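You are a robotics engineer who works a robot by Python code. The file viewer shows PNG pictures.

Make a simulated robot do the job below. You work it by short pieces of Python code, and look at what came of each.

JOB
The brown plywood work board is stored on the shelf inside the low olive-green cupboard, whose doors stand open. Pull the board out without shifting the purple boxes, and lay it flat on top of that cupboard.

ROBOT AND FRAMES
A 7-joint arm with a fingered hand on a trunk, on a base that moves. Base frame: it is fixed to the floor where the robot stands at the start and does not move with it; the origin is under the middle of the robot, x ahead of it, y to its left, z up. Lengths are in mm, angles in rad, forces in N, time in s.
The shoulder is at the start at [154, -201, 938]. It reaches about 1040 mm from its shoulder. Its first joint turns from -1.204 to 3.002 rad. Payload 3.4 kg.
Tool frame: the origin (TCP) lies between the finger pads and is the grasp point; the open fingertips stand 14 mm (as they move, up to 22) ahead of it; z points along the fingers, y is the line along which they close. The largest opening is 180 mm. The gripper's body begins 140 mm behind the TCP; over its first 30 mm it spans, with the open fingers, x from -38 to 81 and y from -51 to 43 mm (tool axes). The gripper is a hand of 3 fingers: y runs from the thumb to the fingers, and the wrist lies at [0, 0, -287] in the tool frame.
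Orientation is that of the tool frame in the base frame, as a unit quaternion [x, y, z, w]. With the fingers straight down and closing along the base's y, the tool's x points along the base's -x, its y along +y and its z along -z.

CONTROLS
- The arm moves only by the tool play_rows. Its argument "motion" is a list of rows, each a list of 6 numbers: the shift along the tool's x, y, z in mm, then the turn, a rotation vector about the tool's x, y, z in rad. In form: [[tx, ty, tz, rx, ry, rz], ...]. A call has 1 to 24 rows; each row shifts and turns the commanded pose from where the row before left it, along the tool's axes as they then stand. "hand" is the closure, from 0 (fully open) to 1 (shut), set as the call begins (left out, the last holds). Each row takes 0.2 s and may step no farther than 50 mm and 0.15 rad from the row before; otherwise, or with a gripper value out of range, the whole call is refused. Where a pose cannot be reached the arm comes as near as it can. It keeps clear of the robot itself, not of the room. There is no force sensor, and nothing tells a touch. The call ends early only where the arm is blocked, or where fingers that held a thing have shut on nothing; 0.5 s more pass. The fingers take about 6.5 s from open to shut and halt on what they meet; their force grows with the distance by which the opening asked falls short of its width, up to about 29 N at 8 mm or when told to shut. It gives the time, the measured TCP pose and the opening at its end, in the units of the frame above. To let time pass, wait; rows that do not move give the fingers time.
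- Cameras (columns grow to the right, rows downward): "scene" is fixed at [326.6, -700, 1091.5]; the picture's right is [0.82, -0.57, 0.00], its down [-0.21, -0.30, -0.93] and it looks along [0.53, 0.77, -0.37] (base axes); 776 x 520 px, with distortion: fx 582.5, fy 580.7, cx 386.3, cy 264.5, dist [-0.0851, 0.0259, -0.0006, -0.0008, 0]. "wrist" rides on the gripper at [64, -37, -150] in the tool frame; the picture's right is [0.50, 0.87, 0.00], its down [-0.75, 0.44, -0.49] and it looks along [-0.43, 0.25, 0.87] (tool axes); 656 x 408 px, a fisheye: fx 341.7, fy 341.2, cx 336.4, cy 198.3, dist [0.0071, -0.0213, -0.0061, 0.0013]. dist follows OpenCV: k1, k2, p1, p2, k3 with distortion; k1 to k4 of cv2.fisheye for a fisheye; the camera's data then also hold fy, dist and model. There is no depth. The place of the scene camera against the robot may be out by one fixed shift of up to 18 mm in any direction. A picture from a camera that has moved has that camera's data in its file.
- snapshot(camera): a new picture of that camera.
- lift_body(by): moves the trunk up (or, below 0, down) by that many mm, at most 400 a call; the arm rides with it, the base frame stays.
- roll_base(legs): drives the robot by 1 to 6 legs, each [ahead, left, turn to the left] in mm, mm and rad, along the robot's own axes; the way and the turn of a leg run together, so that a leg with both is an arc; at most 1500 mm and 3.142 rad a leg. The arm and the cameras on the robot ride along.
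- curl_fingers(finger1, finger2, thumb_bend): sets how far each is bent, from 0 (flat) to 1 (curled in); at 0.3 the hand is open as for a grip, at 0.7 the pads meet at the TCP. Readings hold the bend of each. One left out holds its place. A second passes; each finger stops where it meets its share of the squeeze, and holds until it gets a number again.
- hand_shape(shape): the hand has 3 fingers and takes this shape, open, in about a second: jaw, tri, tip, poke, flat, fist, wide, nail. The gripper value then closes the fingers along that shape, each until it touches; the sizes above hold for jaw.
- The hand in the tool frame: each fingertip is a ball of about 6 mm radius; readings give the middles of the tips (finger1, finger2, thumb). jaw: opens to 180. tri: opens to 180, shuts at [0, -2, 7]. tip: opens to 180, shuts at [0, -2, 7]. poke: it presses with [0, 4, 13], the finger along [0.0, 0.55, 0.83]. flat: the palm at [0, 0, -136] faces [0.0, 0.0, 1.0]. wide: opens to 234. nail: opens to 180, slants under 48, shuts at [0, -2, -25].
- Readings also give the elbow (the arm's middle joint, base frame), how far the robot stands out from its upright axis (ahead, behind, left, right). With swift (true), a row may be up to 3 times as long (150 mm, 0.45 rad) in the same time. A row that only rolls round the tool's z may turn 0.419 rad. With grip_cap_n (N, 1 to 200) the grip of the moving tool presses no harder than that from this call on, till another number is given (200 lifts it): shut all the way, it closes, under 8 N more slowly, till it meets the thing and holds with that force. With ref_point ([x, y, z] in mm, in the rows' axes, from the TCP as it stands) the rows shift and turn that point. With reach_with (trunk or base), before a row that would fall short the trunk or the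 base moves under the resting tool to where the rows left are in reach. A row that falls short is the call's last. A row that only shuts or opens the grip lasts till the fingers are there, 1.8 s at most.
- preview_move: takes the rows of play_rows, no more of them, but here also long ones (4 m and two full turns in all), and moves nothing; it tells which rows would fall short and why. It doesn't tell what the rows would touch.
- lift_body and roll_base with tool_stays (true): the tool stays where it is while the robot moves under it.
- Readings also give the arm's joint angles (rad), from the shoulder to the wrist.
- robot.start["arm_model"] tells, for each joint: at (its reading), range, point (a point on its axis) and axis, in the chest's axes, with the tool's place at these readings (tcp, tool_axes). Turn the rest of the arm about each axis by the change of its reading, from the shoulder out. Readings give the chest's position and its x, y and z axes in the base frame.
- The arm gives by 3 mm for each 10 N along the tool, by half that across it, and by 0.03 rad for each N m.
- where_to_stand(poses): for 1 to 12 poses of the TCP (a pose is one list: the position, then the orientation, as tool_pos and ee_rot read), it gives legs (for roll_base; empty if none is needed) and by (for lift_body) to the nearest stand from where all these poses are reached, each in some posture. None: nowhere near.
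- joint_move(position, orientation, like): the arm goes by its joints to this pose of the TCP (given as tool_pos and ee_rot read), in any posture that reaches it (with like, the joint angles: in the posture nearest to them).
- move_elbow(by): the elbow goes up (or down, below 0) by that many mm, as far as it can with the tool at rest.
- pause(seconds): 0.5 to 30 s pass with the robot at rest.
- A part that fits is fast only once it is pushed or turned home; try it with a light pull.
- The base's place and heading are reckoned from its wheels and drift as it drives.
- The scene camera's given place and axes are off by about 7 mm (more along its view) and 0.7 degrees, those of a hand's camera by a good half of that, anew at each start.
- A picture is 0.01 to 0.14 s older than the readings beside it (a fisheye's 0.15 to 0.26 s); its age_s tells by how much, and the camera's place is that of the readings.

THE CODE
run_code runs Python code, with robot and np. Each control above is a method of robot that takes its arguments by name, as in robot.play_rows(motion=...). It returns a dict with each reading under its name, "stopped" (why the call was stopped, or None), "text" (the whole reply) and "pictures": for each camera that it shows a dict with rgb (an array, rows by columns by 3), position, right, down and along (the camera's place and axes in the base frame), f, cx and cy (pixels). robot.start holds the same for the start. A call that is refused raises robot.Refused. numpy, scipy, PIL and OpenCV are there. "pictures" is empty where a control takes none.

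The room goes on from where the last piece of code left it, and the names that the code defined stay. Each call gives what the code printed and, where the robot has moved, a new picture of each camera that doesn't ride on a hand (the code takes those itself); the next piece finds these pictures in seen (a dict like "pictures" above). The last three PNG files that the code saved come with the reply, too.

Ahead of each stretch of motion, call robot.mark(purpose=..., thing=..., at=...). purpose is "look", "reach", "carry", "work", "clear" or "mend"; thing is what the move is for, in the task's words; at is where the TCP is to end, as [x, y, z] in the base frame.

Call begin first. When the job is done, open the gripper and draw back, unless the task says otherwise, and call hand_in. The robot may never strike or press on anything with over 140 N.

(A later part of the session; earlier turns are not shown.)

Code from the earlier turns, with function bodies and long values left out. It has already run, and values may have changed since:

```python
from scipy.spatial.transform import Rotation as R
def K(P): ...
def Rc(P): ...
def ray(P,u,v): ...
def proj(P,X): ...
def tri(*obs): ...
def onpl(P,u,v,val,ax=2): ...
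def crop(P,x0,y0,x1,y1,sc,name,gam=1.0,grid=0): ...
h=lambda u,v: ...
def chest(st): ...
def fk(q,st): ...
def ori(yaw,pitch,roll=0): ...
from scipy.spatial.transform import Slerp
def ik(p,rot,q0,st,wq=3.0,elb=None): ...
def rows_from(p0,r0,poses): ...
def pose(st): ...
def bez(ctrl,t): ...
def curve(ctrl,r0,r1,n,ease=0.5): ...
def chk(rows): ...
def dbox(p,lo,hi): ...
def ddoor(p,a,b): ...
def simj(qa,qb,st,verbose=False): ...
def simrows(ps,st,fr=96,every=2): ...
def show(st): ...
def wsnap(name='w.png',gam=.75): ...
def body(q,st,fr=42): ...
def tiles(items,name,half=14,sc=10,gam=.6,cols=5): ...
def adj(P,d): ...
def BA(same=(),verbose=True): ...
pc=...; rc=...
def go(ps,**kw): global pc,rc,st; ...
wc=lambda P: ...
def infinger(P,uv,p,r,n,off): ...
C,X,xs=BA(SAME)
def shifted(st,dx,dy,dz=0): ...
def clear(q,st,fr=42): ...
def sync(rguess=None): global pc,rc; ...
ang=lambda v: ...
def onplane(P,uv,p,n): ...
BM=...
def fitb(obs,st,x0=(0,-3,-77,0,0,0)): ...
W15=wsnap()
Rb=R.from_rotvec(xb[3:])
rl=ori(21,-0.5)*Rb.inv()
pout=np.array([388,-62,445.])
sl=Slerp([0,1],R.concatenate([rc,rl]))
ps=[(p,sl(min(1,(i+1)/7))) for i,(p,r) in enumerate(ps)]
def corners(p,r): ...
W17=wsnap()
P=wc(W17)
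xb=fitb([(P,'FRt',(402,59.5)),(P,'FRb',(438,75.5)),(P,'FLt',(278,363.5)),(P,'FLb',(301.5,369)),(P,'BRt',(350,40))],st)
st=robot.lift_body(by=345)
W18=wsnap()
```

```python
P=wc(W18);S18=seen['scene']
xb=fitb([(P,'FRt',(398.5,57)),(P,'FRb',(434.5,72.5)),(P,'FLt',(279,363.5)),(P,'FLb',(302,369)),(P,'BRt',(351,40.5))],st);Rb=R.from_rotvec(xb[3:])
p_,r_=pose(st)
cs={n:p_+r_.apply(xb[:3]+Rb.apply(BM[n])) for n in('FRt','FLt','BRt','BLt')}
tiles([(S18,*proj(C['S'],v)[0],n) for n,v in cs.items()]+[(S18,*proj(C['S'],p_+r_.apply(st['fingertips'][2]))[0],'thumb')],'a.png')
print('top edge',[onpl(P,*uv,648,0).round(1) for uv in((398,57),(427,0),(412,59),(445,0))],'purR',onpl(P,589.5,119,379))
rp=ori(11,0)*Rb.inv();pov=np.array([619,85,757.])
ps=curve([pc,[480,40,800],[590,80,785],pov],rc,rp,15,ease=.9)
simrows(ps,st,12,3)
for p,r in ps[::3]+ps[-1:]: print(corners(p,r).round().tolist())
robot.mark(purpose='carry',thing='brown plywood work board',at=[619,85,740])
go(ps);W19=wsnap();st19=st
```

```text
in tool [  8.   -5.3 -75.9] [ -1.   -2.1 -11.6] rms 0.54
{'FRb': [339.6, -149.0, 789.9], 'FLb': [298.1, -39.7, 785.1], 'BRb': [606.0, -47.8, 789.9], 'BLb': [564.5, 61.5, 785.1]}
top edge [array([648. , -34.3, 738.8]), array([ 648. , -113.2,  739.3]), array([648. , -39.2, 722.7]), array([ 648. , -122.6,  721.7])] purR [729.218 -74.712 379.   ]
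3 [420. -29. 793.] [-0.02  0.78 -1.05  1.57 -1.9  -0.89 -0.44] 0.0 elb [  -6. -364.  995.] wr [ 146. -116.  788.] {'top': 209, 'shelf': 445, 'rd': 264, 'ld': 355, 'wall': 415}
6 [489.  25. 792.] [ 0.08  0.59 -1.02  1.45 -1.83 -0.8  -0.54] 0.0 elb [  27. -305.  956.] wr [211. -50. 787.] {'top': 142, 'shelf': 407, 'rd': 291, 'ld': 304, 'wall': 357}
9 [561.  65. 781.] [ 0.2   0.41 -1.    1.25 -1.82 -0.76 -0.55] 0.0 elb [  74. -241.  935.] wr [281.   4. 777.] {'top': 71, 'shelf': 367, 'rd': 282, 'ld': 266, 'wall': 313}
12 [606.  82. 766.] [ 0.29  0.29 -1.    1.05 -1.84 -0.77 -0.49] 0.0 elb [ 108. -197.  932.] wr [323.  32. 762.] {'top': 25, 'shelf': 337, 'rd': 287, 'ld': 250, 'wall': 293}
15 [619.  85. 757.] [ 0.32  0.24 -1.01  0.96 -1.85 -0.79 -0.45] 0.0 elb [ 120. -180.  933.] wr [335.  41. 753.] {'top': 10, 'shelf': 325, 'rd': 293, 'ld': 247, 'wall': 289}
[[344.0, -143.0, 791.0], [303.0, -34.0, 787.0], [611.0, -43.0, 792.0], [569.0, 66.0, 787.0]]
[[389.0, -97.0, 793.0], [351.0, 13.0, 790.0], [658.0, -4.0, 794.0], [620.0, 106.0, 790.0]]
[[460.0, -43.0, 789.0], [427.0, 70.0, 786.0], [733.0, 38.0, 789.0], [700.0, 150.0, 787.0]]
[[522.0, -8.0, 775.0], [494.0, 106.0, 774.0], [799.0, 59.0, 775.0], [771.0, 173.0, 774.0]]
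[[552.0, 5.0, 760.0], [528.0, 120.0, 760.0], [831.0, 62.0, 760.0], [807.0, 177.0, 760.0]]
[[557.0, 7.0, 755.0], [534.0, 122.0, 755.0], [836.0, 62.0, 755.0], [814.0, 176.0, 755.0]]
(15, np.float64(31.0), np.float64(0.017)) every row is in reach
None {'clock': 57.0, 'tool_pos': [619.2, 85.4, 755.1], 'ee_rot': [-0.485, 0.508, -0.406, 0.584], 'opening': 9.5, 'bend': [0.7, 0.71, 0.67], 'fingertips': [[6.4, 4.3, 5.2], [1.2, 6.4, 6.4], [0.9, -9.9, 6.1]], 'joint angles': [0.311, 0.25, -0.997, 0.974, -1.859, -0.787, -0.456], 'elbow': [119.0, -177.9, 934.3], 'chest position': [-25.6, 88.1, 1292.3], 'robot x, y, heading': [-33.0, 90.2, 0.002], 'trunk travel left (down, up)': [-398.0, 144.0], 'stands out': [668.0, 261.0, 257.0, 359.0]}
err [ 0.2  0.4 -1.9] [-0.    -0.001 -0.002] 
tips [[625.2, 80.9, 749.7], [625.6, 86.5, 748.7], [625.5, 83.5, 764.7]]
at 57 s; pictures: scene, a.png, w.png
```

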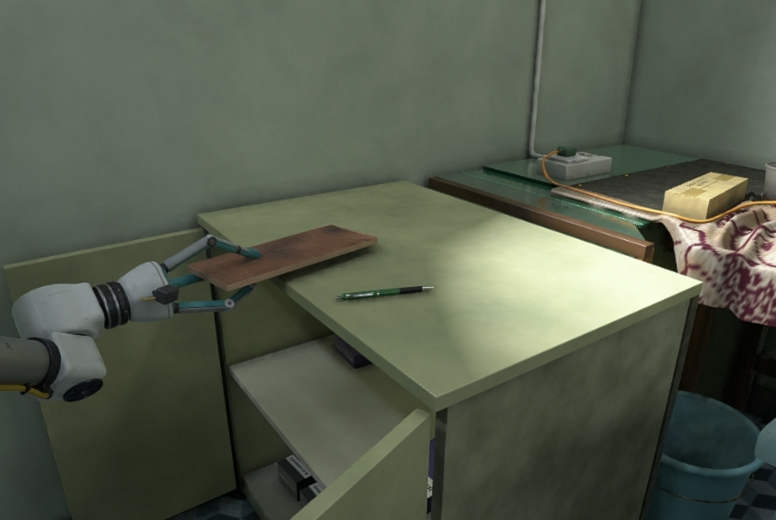

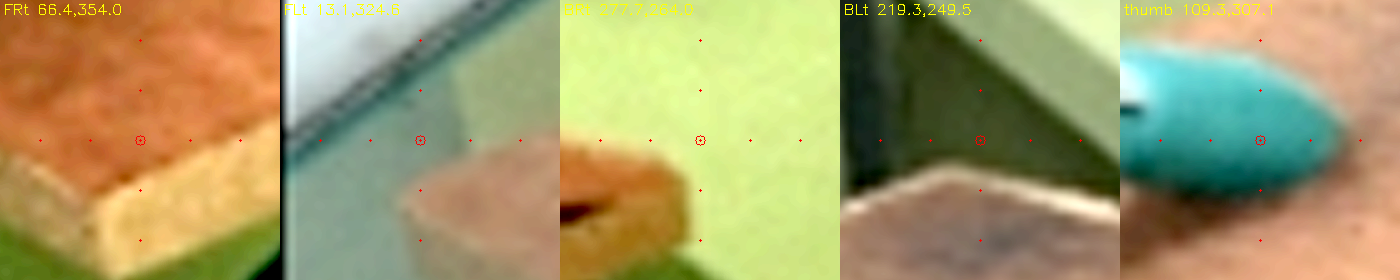

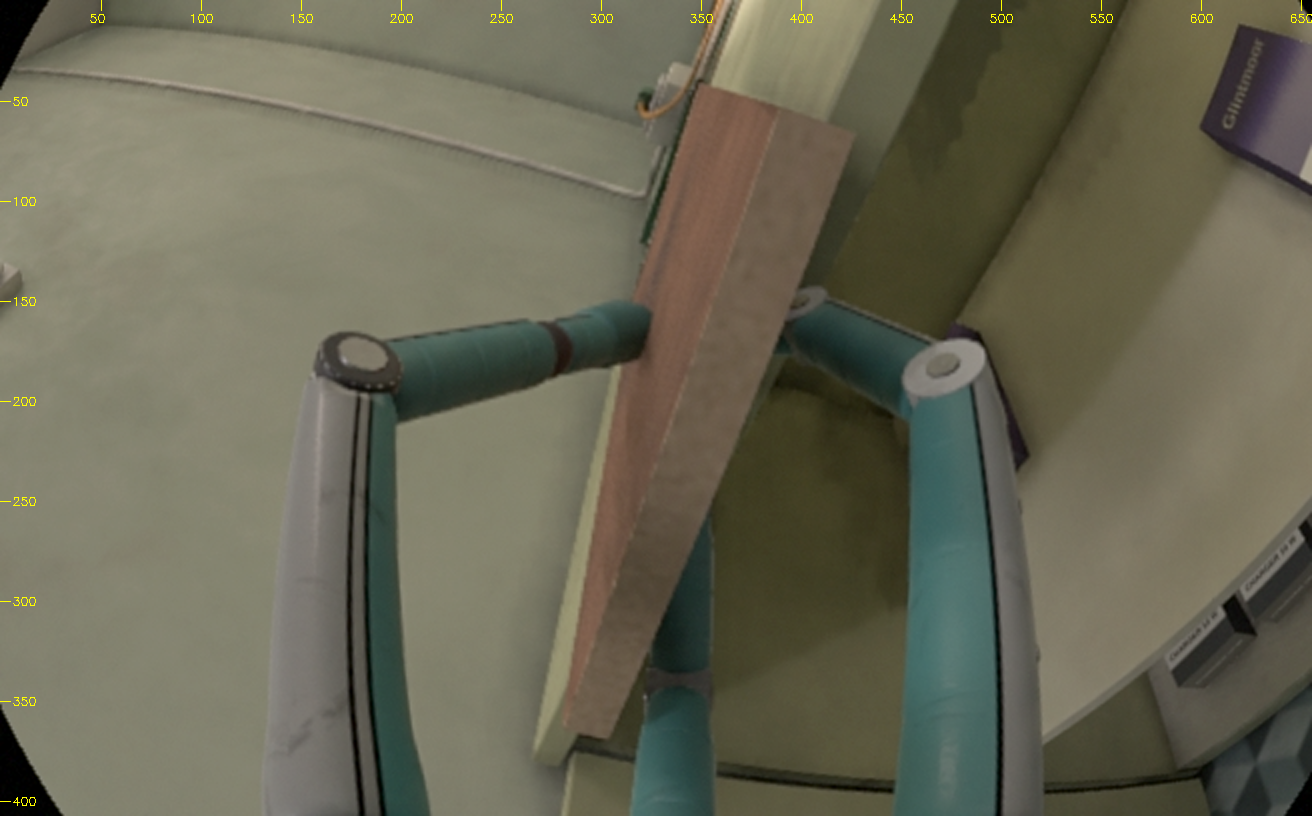

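```python
P=wc(W19);S19=seen['scene']
xb=fitb([(P,'FRt',(389.5,53)),(P,'FRb',(427,66.5)),(P,'FLt',(280.5,362.5)),(P,'FLb',(304,369)),(P,'BRt',(350,40.5))],st);Rb=R.from_rotvec(xb[3:])
for z in(737,739): print('top edge',[onpl(P,*uv,z).round(1) for uv in((437,0),(413,59))])
print('scene corners',[onpl(C['S'],*uv,761).round(1) for uv in((227,285),(189,264),(377,238),(332,225))],'edge',onpl(C['S'],300,294,736.8))
cg=corners(*pose(st)).mean(0);print('cog',cg)
assert 675<cg[0]<695
rp=ori(11,0.2)*Rb.inv();pset=np.array([619,85,742.])
go(curve([pc,pset],rc,rp,5,ease=.8));W20=wsnap()
S20=robot.snapshot(camera='scene')['pictures']['scene'];crop(S20,160,200,400,330,6,'a.png',.7,10)
```

```text
in tool [  9.3  -7.5 -75. ] [ -1.3  -2.2 -13. ] rms 0.73
{'FRb': [558.0, 5.8, 756.7], 'FLb': [535.4, 120.6, 753.6], 'BRb': [837.6, 60.8, 754.8], 'BLb': [815.0, 175.6, 751.6]}
top edge [array([661.7, -11.2, 737. ]), array([657.7,  23.6, 737. ])]
top edge [array([653. , -11.1, 739. ]), array([649.1,  22. , 739. ])]
scene corners [array([553.3,   8.8, 761. ]), array([532.6, 115.4, 761. ]), array([830. ,  57.9, 761. ]), array([801.9, 161.1, 761. ])] edge [645.789 -24.662 736.8  ]
cog [686.499  90.7   754.174]
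(5, np.float64(4.2), np.float64(0.007)) every row is in reach
None {'clock': 58.3, 'tool_pos': [619.6, 84.8, 741.6], 'ee_rot': [-0.479, 0.514, -0.399, 0.589], 'opening': 9.6, 'bend': [0.7, 0.71, 0.67], 'fingertips': [[6.4, 4.3, 5.2], [1.2, 6.4, 6.4], [0.9, -9.9, 6.1]], 'joint angles': [0.328, 0.23, -1.019, 0.906, -1.885, -0.813, -0.377], 'elbow': [124.9, -172.0, 937.6], 'chest position': [-25.8, 88.1, 1292.3], 'robot x, y, heading': [-33.1, 90.2, 0.002], 'trunk travel left (down, up)': [-398.0, 144.0], 'stands out': [668.0, 261.0, 257.0, 351.0]}
err [ 0.6 -0.2 -0.4] [-0.003 -0.002 -0.002] 
tips [[625.6, 80.4, 736.0], [626.0, 86.1, 735.2], [626.0, 82.7, 751.1]]
at 58 s; pictures: scene, w.png, a.png
```

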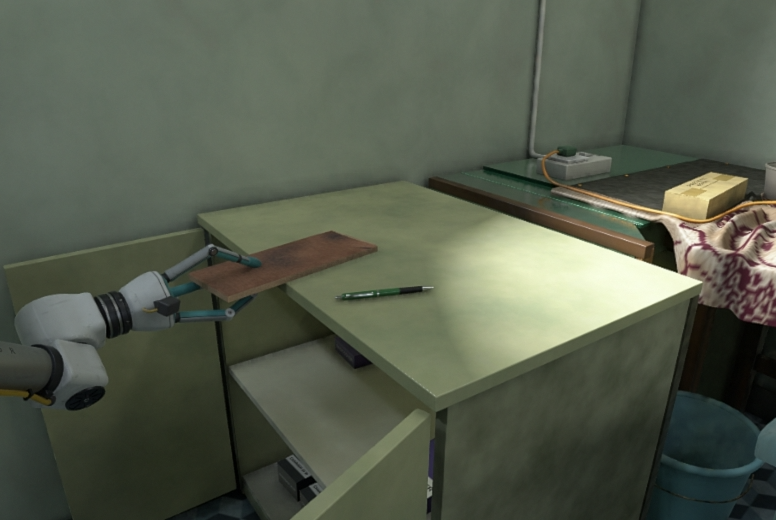

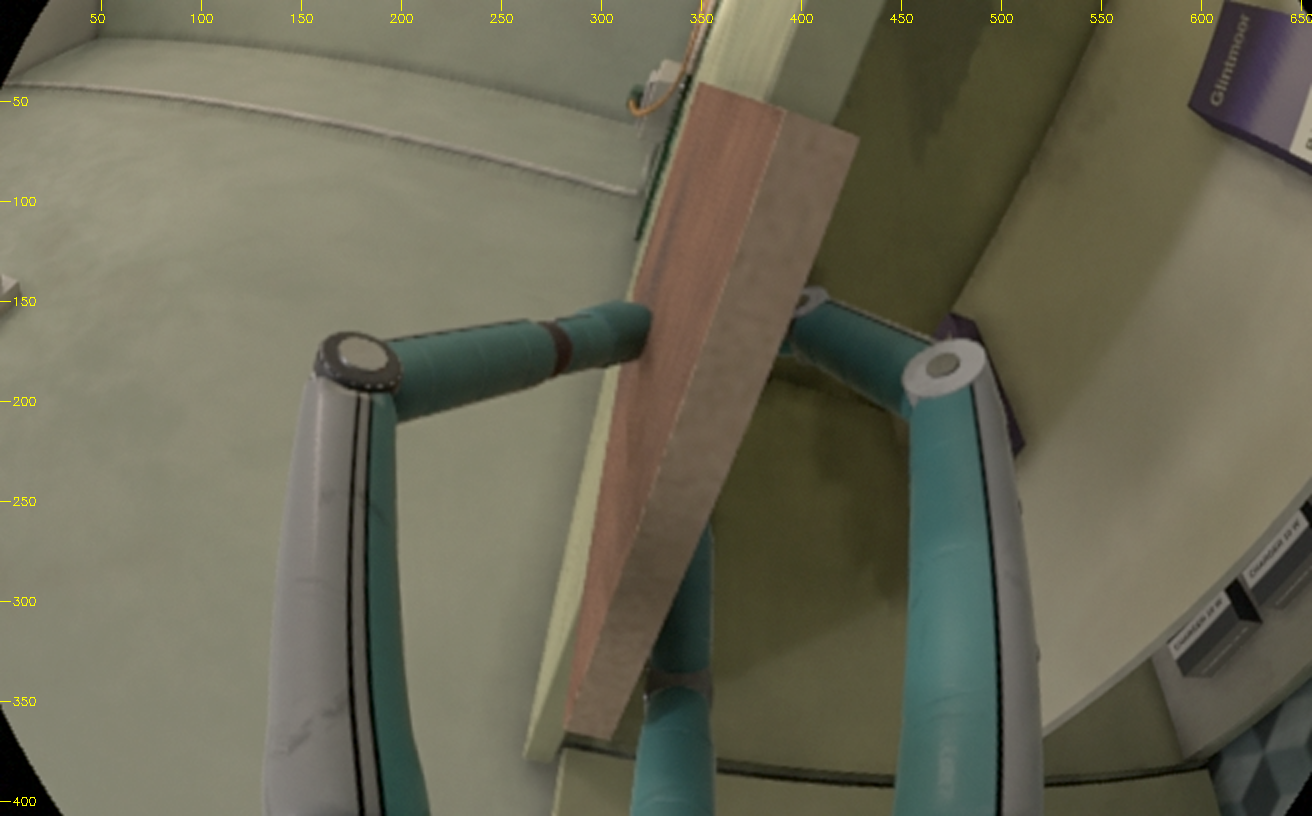

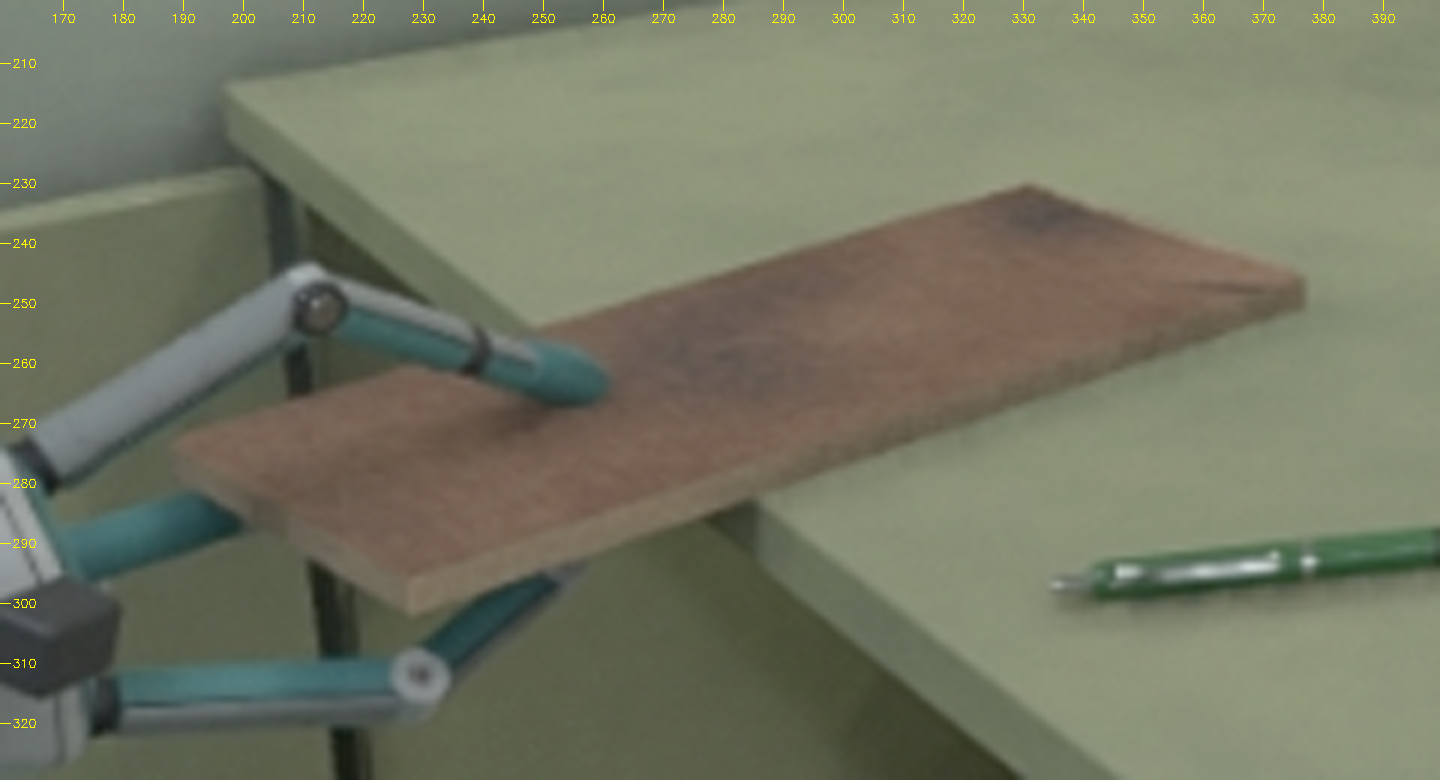

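```python
axt=np.array([np.cos(np.radians(11)),np.sin(np.radians(11)),0]);rt=ori(11,0)
Ft=np.array([546.7,63.2,0])
pback=Ft-30*axt+[0,0,736]
robot.mark(purpose='clear',thing='brown plywood work board',at=pback.tolist())
go([(pc,rc)],hand=0.68)
W21=wsnap('w1.png')
assert st['opening']>35
ps=curve([pc,pc-45*axt+[0,-5,-7],pback-8*axt,pback+[0,0,-22]],rc,rt,11,ease=.7)
sl=Slerp([0,1],R.concatenate([rc,rt]));ps=[(p,sl(min(1,(i+1)/4))) for i,(p,r) in enumerate(ps)]
for p,r in ps:
    t=p+r.apply([0,-35.3,7.3]);print(round((t-Ft)@axt,1),round(t[2],1))
```

```text
(1, np.float64(0.0), np.float64(0.0)) every row is in reach
None {'clock': 59.8, 'tool_pos': [619.8, 84.6, 741.4], 'ee_rot': [-0.479, 0.514, -0.399, 0.589], 'opening': 57.7, 'bend': [0.57, 0.57, 0.57], 'fingertips': [[30.1, 16.9, 7.4], [-30.9, 18.4, 8.3], [0.2, -35.2, 7.3]], 'joint angles': [0.328, 0.229, -1.019, 0.902, -1.887, -0.815, -0.374], 'elbow': [124.4, -170.8, 937.1], 'chest position': [-25.9, 88.2, 1292.3], 'robot x, y, heading': [-33.1, 90.2, 0.002], 'trunk travel left (down, up)': [-398.0, 144.0], 'stands out': [674.0, 261.0, 257.0, 351.0]}
err [ 0.8 -0.4 -0.6] [-0.003 -0.002 -0.002] 
tips [[631.3, 60.5, 718.3], [622.9, 119.7, 730.5], [627.8, 77.7, 775.8]]
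75.7 776.0
65.4 775.0
51.4 773.6
35.0 772.0
17.8 770.1
2.0 767.6
-10.5 764.4
-18.7 760.4
-22.6 756.1
-23.3 752.0
-22.7 749.3
at 60 s; pictures: scene, w1.png
```

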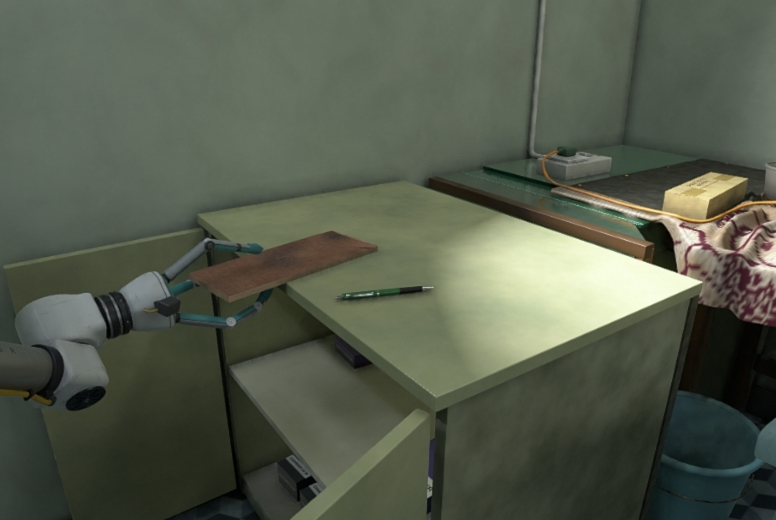

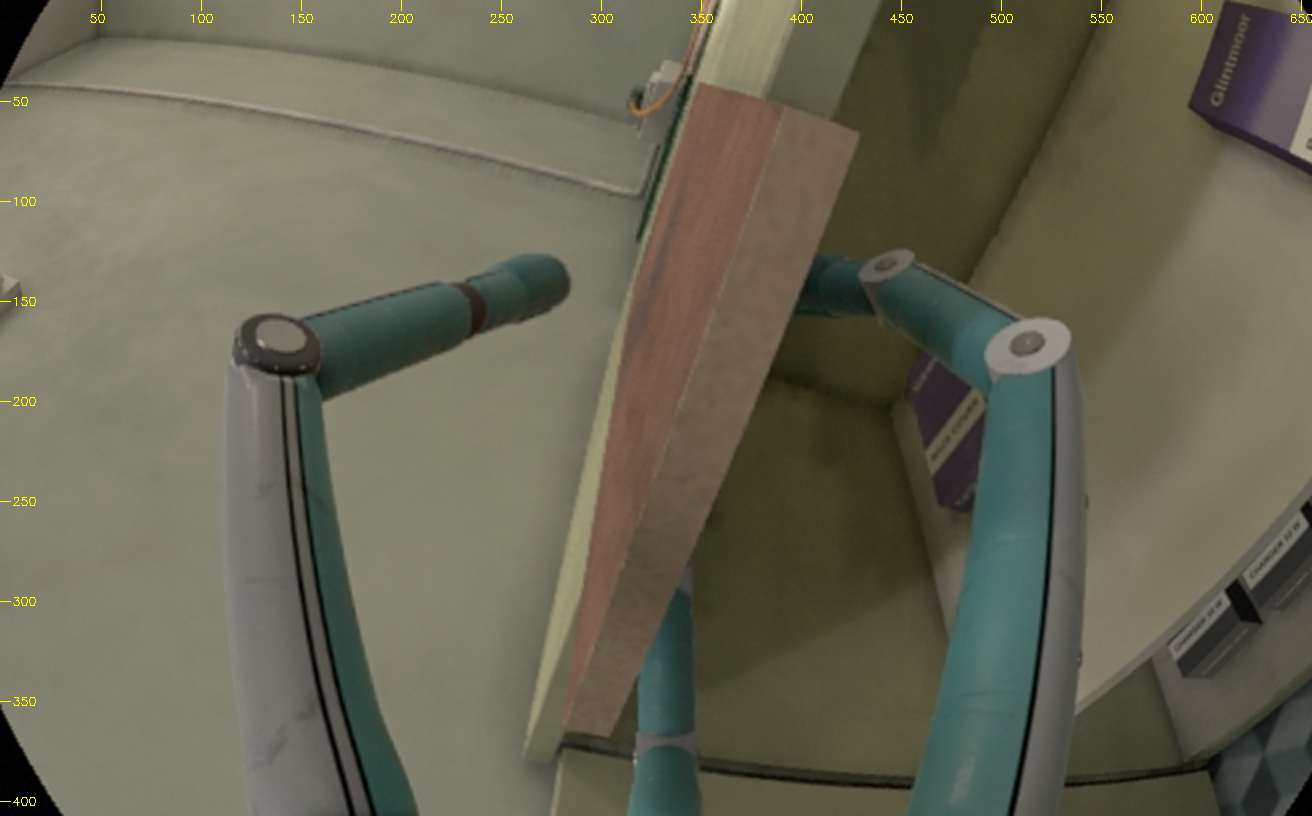

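```python
P=wc(W21);xb=fitb([(P,'FRt',(391.5,52)),(P,'FRb',(429.5,66)),(P,'FLt',(281,362.5)),(P,'FLb',(304.5,368.5)),(P,'BRt',(349.5,40.5))],st);Rb=R.from_rotvec(xb[3:])
cs=corners(*pose(st));Ft=(cs[0]+cs[1])/2;print(Ft,ang(cs[2]-cs[0]));Ft[2]=0
pb=Ft-29*axt+[0,0,710.3]
ps=curve([pc,pc-45*axt+[0,-5,-9],Ft-40*axt+[0,0,738],pb],rc,rt,11,ease=.7)
sl=Slerp([0,1],R.concatenate([rc,rt]));ps=[(p,sl(min(1,(i+1)/4))) for i,(p,r) in enumerate(ps)]
print(robot.preview_move(motion=rows_from(pc,rc,ps+[(pb+k*axt,rt) for k in(40,80,120,165)]))['text'])
robot.mark(purpose='reach',thing='brown plywood work board',at=pb.tolist())
go(ps);W22=wsnap()
S22=robot.snapshot(camera='scene')['pictures']['scene'];crop(S22,100,210,400,370,5,'a.png',.7,10)
```

```text
in tool [  9.3  -6.1 -76.4] [ -1.1  -2.2 -12.9] rms 0.8
{'FRb': [557.2, 5.1, 739.8], 'FLb': [534.6, 119.9, 739.8], 'BRb': [836.8, 60.2, 739.3], 'BLb': [814.2, 175.0, 739.3]}
[545.889  62.476 739.832] 11.147234829256771
every row is in reach
fingertips at the last pose, as now bent (base frame): [[692.0, 60.0, 693.0], [682.0, 120.0, 692.0], [687.0, 90.0, 745.0]]
(11, np.float64(17.7), np.float64(0.058)) every row is in reach
None {'clock': 62.4, 'tool_pos': [517.8, 58.1, 709.4], 'ee_rot': [-0.545, 0.448, -0.451, 0.546], 'opening': 57.8, 'bend': [0.57, 0.57, 0.57], 'fingertips': [[30.1, 16.9, 7.4], [-30.7, 18.0, 6.7], [0.2, -35.2, 7.3]], 'joint angles': [0.159, 0.36, -1.049, 1.063, -1.936, -0.894, -0.581], 'elbow': [62.4, -217.7, 927.3], 'chest position': [-26.8, 87.1, 1291.9], 'robot x, y, heading': [-33.1, 90.2, 0.002], 'trunk travel left (down, up)': [-398.0, 144.0], 'stands out': [573.0, 261.0, 257.0, 399.0]}
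err [ 0.378  1.157 -0.9  ] [ 0.004 -0.    -0.002] 
tips [[530.9, 29.9, 692.6], [518.6, 89.5, 691.4], [524.9, 59.4, 744.6]]
at 62 s; pictures: scene, w.png, a.png
```

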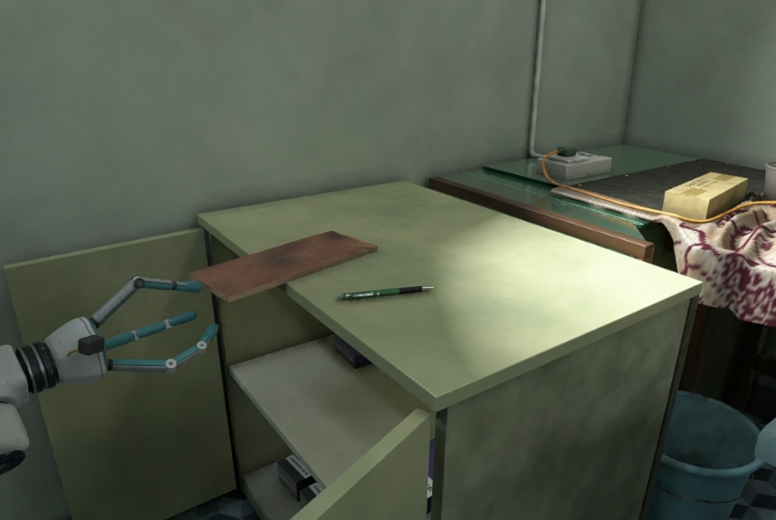

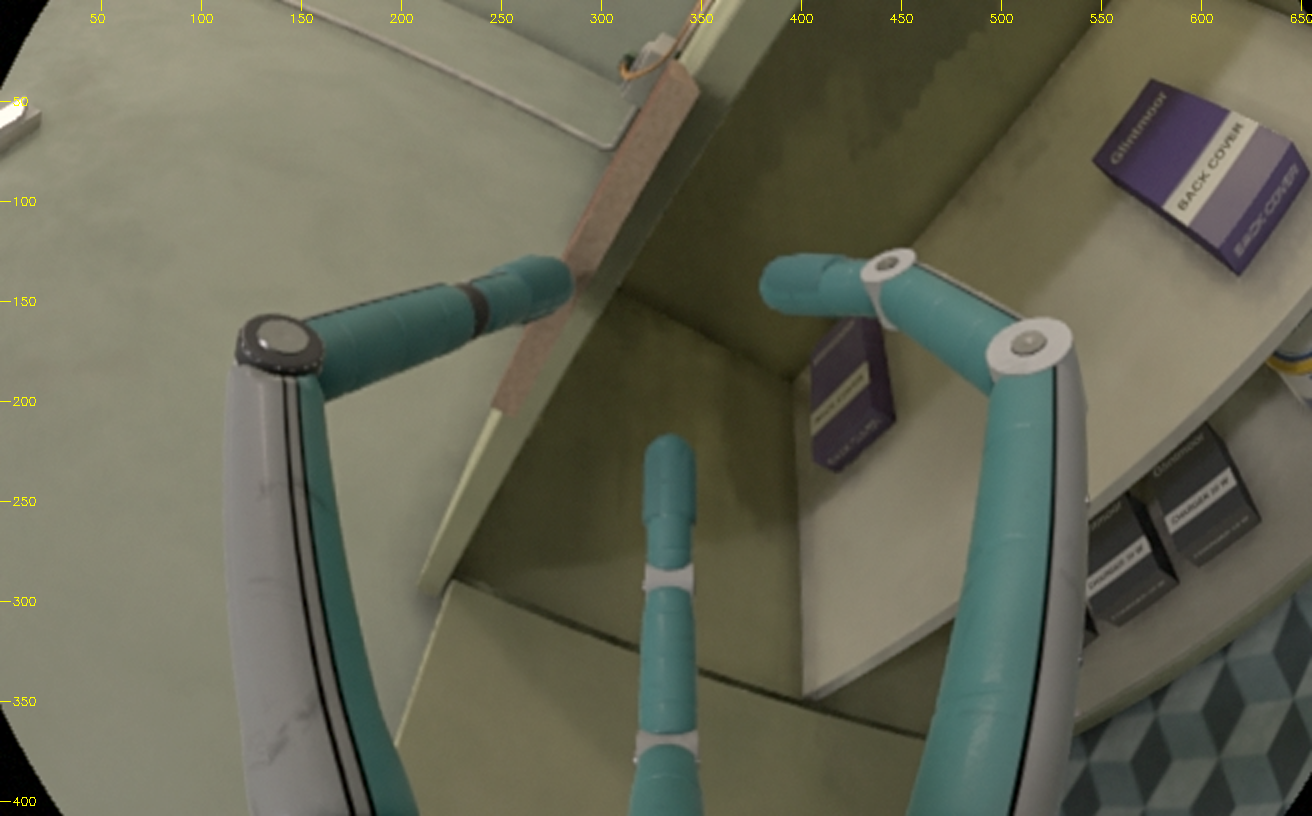

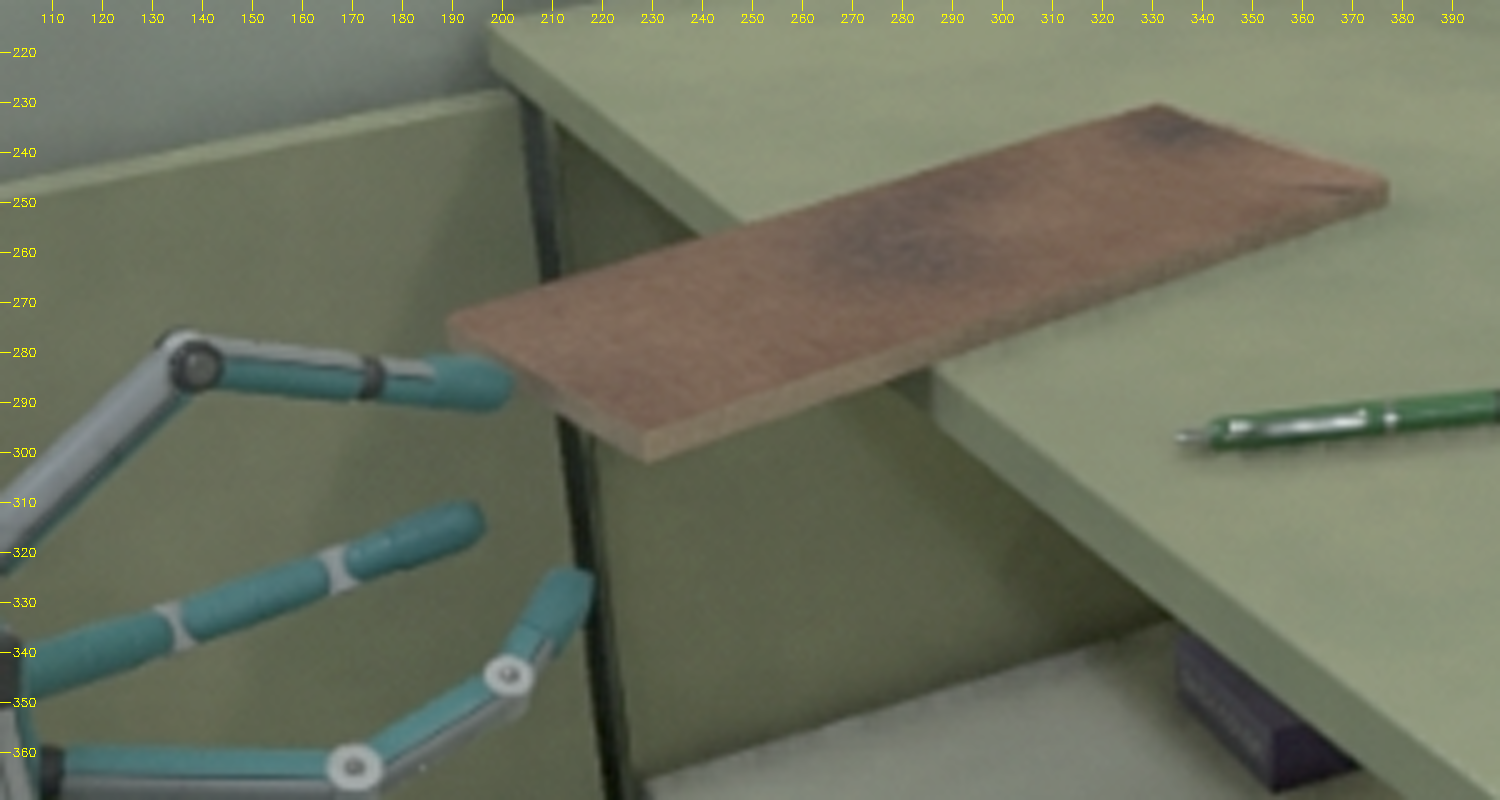

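```python
P=wc(W22)
e=[onplane(P,uv,Ft,axt) for uv in((336,36),(350,45),(246,203),(256,208))];print(np.round(e,1),np.mean(e,0))
p_,r_=pose(st);tt_=p_+r_.apply(st['fingertips'][2]);print(proj(P,tt_),onplane(P,(287,143),tt_,axt))
assert abs(np.mean(e,0)[2]-744.5)<2.5 and abs(np.mean(e,0)[1]-63)<4
robot.mark(purpose='work',thing='brown plywood work board',at=(pb+162*axt).tolist())
go([(pb+k*axt+[0,0,.3],rt) for k in(6,13,21,33,49,66,83,97,106)]);W23=wsnap()
S23=robot.snapshot(camera='scene')['pictures']['scene'];crop(S23,170,190,470,350,5,'a.png',.7,10)
```

```text
[[556.8   6.3 745.6]
 [556.7   6.8 737. ]
 [535.  118.3 744.6]
 [535.  118.3 737.5]] [545.897  62.437 741.185]
[[278.798 141.542]] [525.113  58.038 740.642]
Traceback (most recent call last):
  File "code41", line 5, in <module>
    assert abs(np.mean(e,0)[2]-744.5)<2.5 and abs(np.mean(e,0)[1]-63)<4
           ^^^^^^^^^^^^^^^^^^^^^^^^^^^^^^^^^^^^^^^^^^^^^^^^^^^^^^^^^^^^
AssertionError
at 62 s; pictures: none, as the robot has not moved
```

```python
sn=robot.snapshot(camera='wrist');print(sn['text']);W22b=sn['pictures']['wrist']
crop(W22,230,10,380,220,5,'a.png',.7,10);crop(W22b,230,10,380,220,5,'b.png',.7,10)
print(W22['position'],W22b['position'])
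```

```text
taken
[383.4 -33.4 748.1] [383.4 -33.4 748.1]
at 62 s; pictures: a.png, b.png
```

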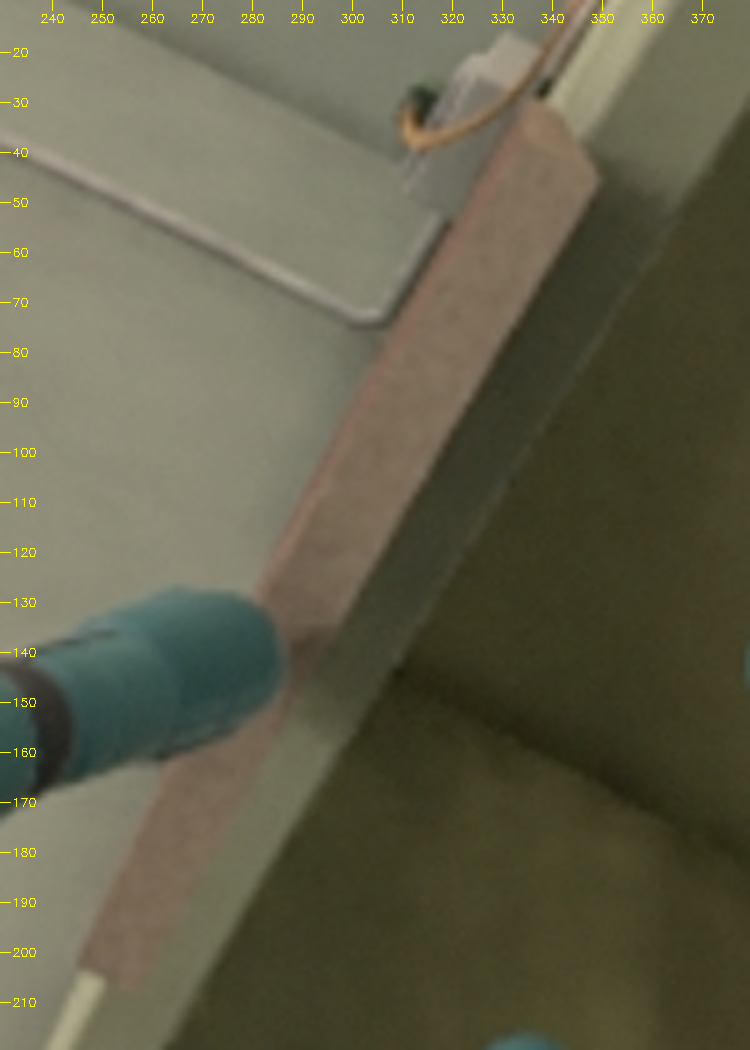

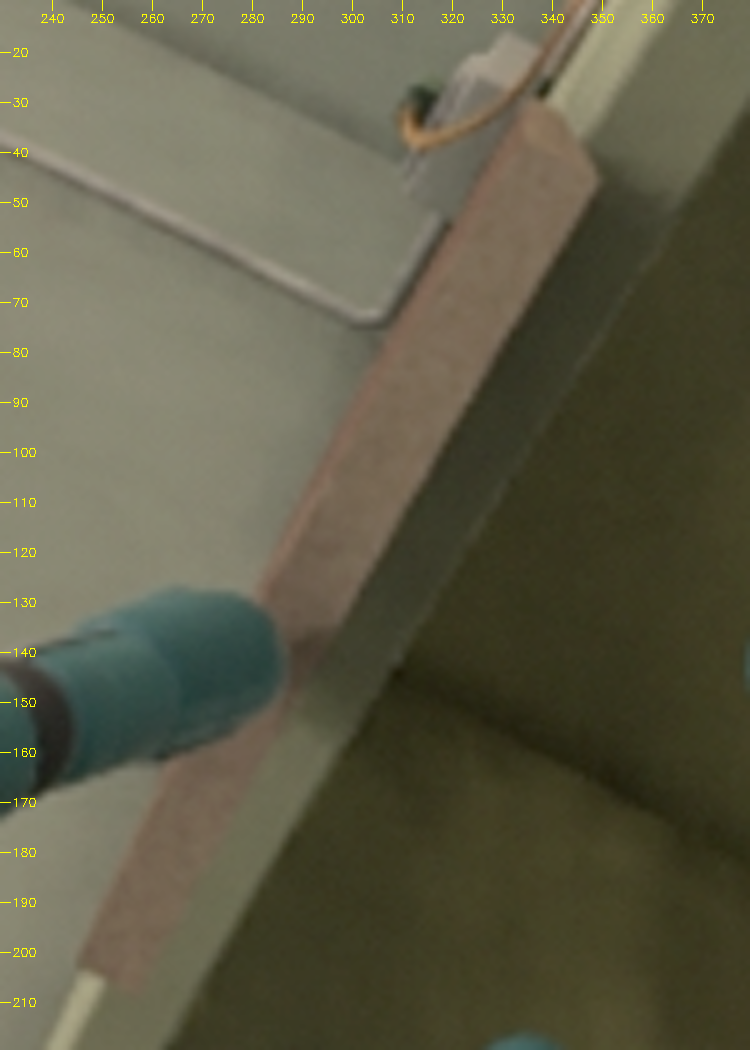

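```python
robot.mark(purpose='work',thing='brown plywood work board',at=(pb+162*axt).tolist())
go([(pb+k*axt+[0,-.5,-1.7],rt) for k in(5,11,18,29,45,63,81,96,106)]);W23=wsnap()
S23=robot.snapshot(camera='scene')['pictures']['scene'];crop(S23,170,190,470,350,5,'a.png',.7,10);crop(W23,230,10,380,220,5,'b.png',.7,10)
```

```text
(9, np.float64(18.0), np.float64(0.0)) every row is in reach
None {'clock': 65.4, 'tool_pos': [622.0, 76.8, 707.7], 'ee_rot': [0.546, -0.448, 0.451, -0.546], 'opening': 57.7, 'bend': [0.57, 0.57, 0.57], 'fingertips': [[30.1, 16.9, 7.4], [-30.7, 18.0, 6.7], [0.2, -35.2, 7.3]], 'joint angles': [0.374, 0.215, -1.068, 0.75, -1.974, -0.833, -0.429], 'elbow': [141.2, -165.7, 940.7], 'chest position': [-25.8, 87.4, 1292.2], 'robot x, y, heading': [-33.0, 90.2, 0.002], 'trunk travel left (down, up)': [-398.0, 144.0], 'stands out': [677.0, 261.0, 257.0, 342.0]}
err [ 0.526  0.132 -0.9  ] [ 0.003 -0.001 -0.003] 
tips [[635.1, 48.6, 690.9], [622.7, 108.2, 689.6], [629.1, 78.1, 742.9]]
at 65 s; pictures: scene, w.png, a.png, b.png
```

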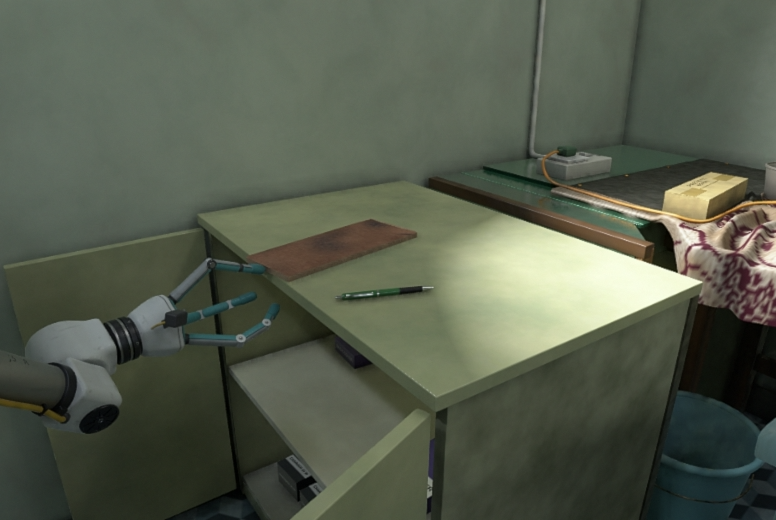

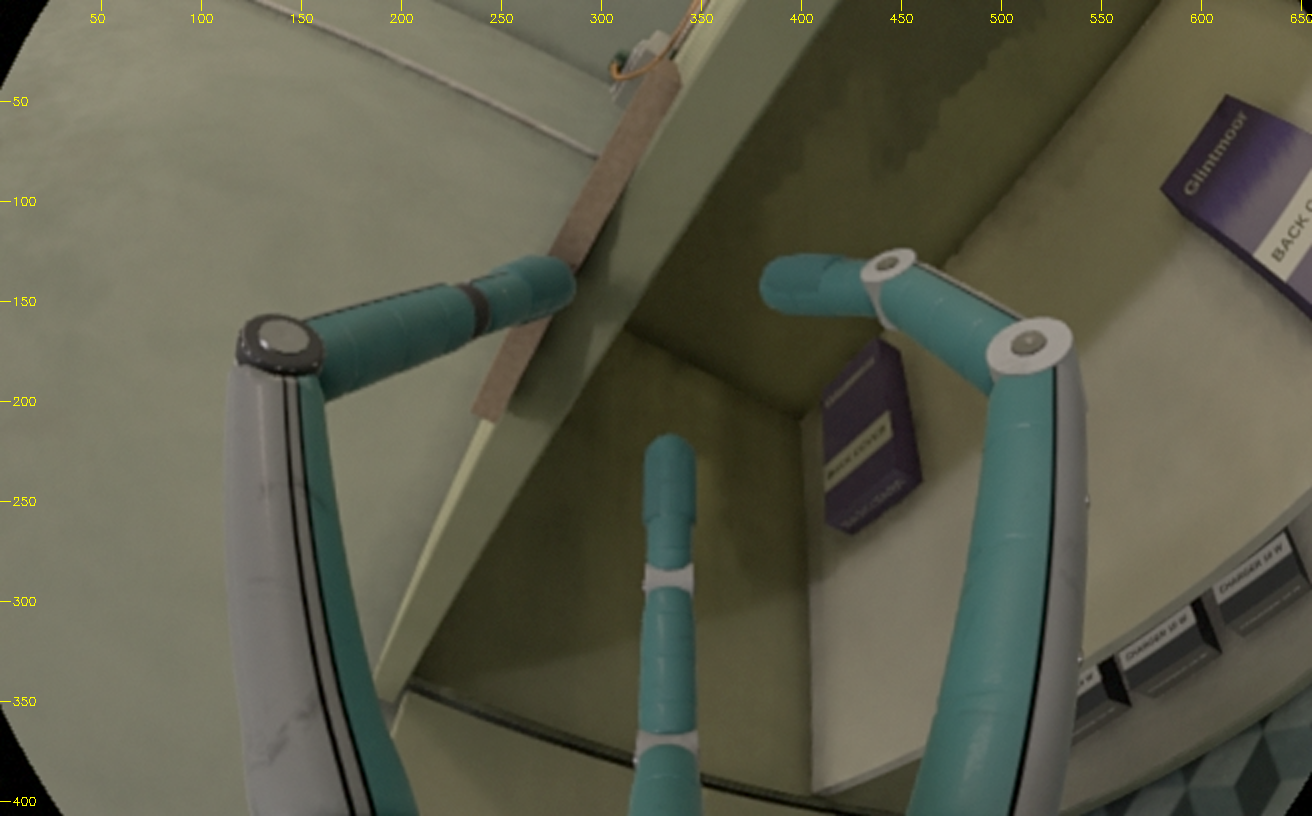

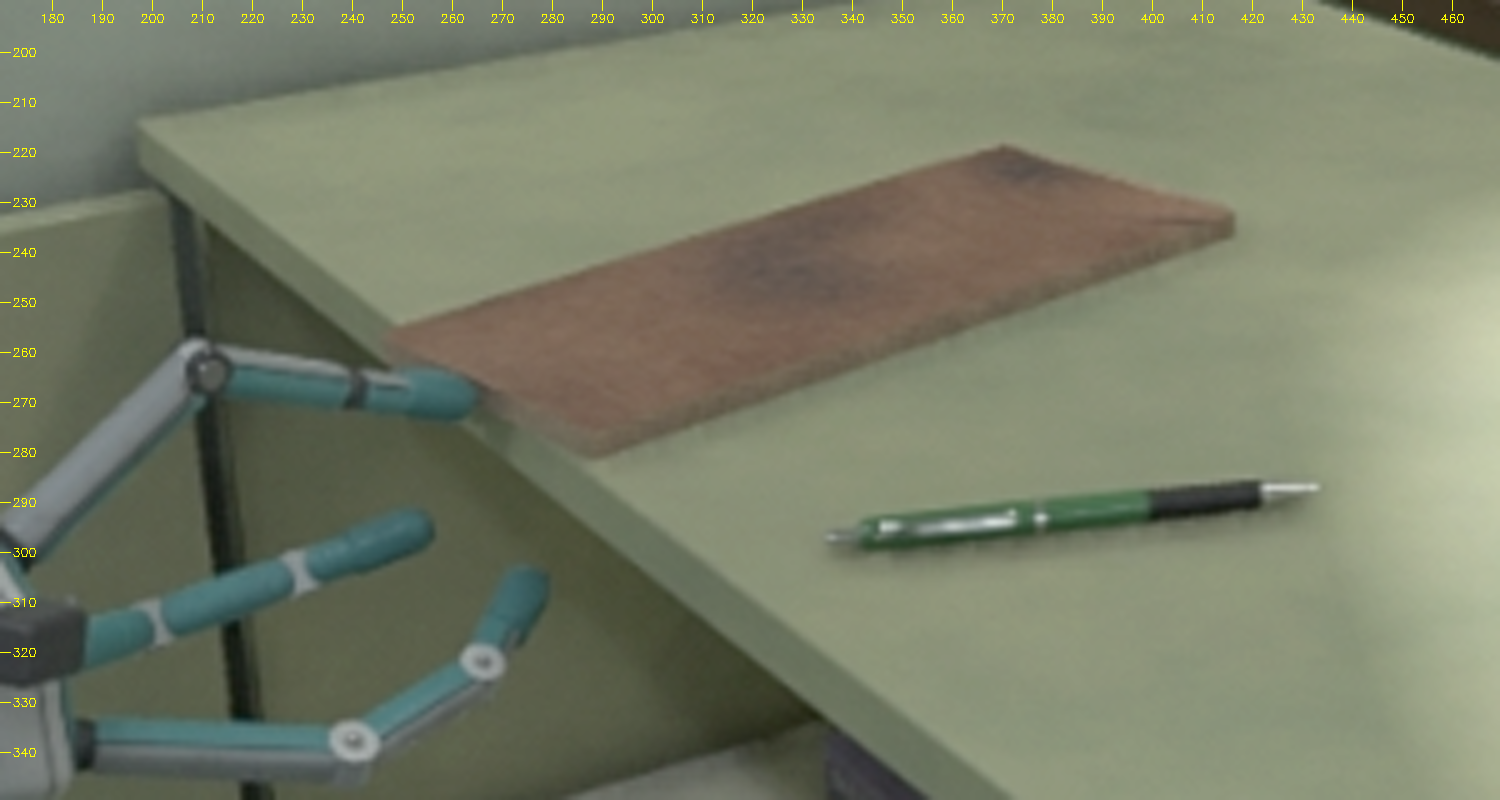

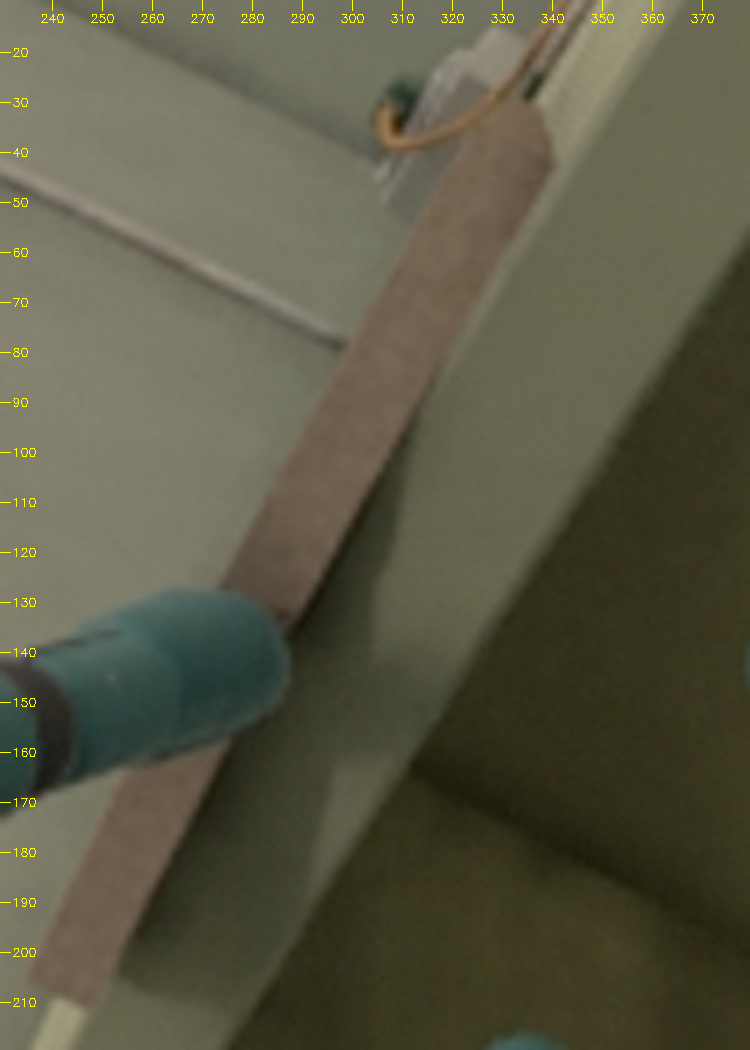

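```python
go([(pb+k*axt+[0,-.5,z],rt) for k,z in((108,.2),(113,1),(122,1),(134,1),(147,1),(157,1),(162,1))]);W24=wsnap()
S24=robot.snapshot(camera='scene')['pictures']['scene'];crop(S24,170,190,470,350,5,'a.png',.7,10)
```

```text
(7, np.float64(13.0), np.float64(0.0)) every row is in reach
None {'clock': 67.1, 'tool_pos': [676.0, 87.6, 711.0], 'ee_rot': [-0.546, 0.449, -0.45, 0.546], 'opening': 57.7, 'bend': [0.57, 0.57, 0.57], 'fingertips': [[30.1, 16.9, 7.4], [-30.7, 18.0, 6.7], [0.2, -35.2, 7.3]], 'joint angles': [0.51, 0.103, -1.1, 0.499, -2.021, -0.829, -0.29], 'elbow': [188.0, -121.2, 960.3], 'chest position': [-25.3, 87.9, 1292.2], 'robot x, y, heading': [-33.1, 90.2, 0.002], 'trunk travel left (down, up)': [-398.0, 144.0], 'stands out': [732.0, 261.0, 257.0, 296.0]}
err [-0.445  0.246 -0.3  ] [ 0.001 -0.001 -0.001] 
tips [[689.1, 59.5, 694.1], [676.7, 119.0, 693.0], [683.2, 88.8, 746.2]]
at 67 s; pictures: scene, w.png, a.png
```

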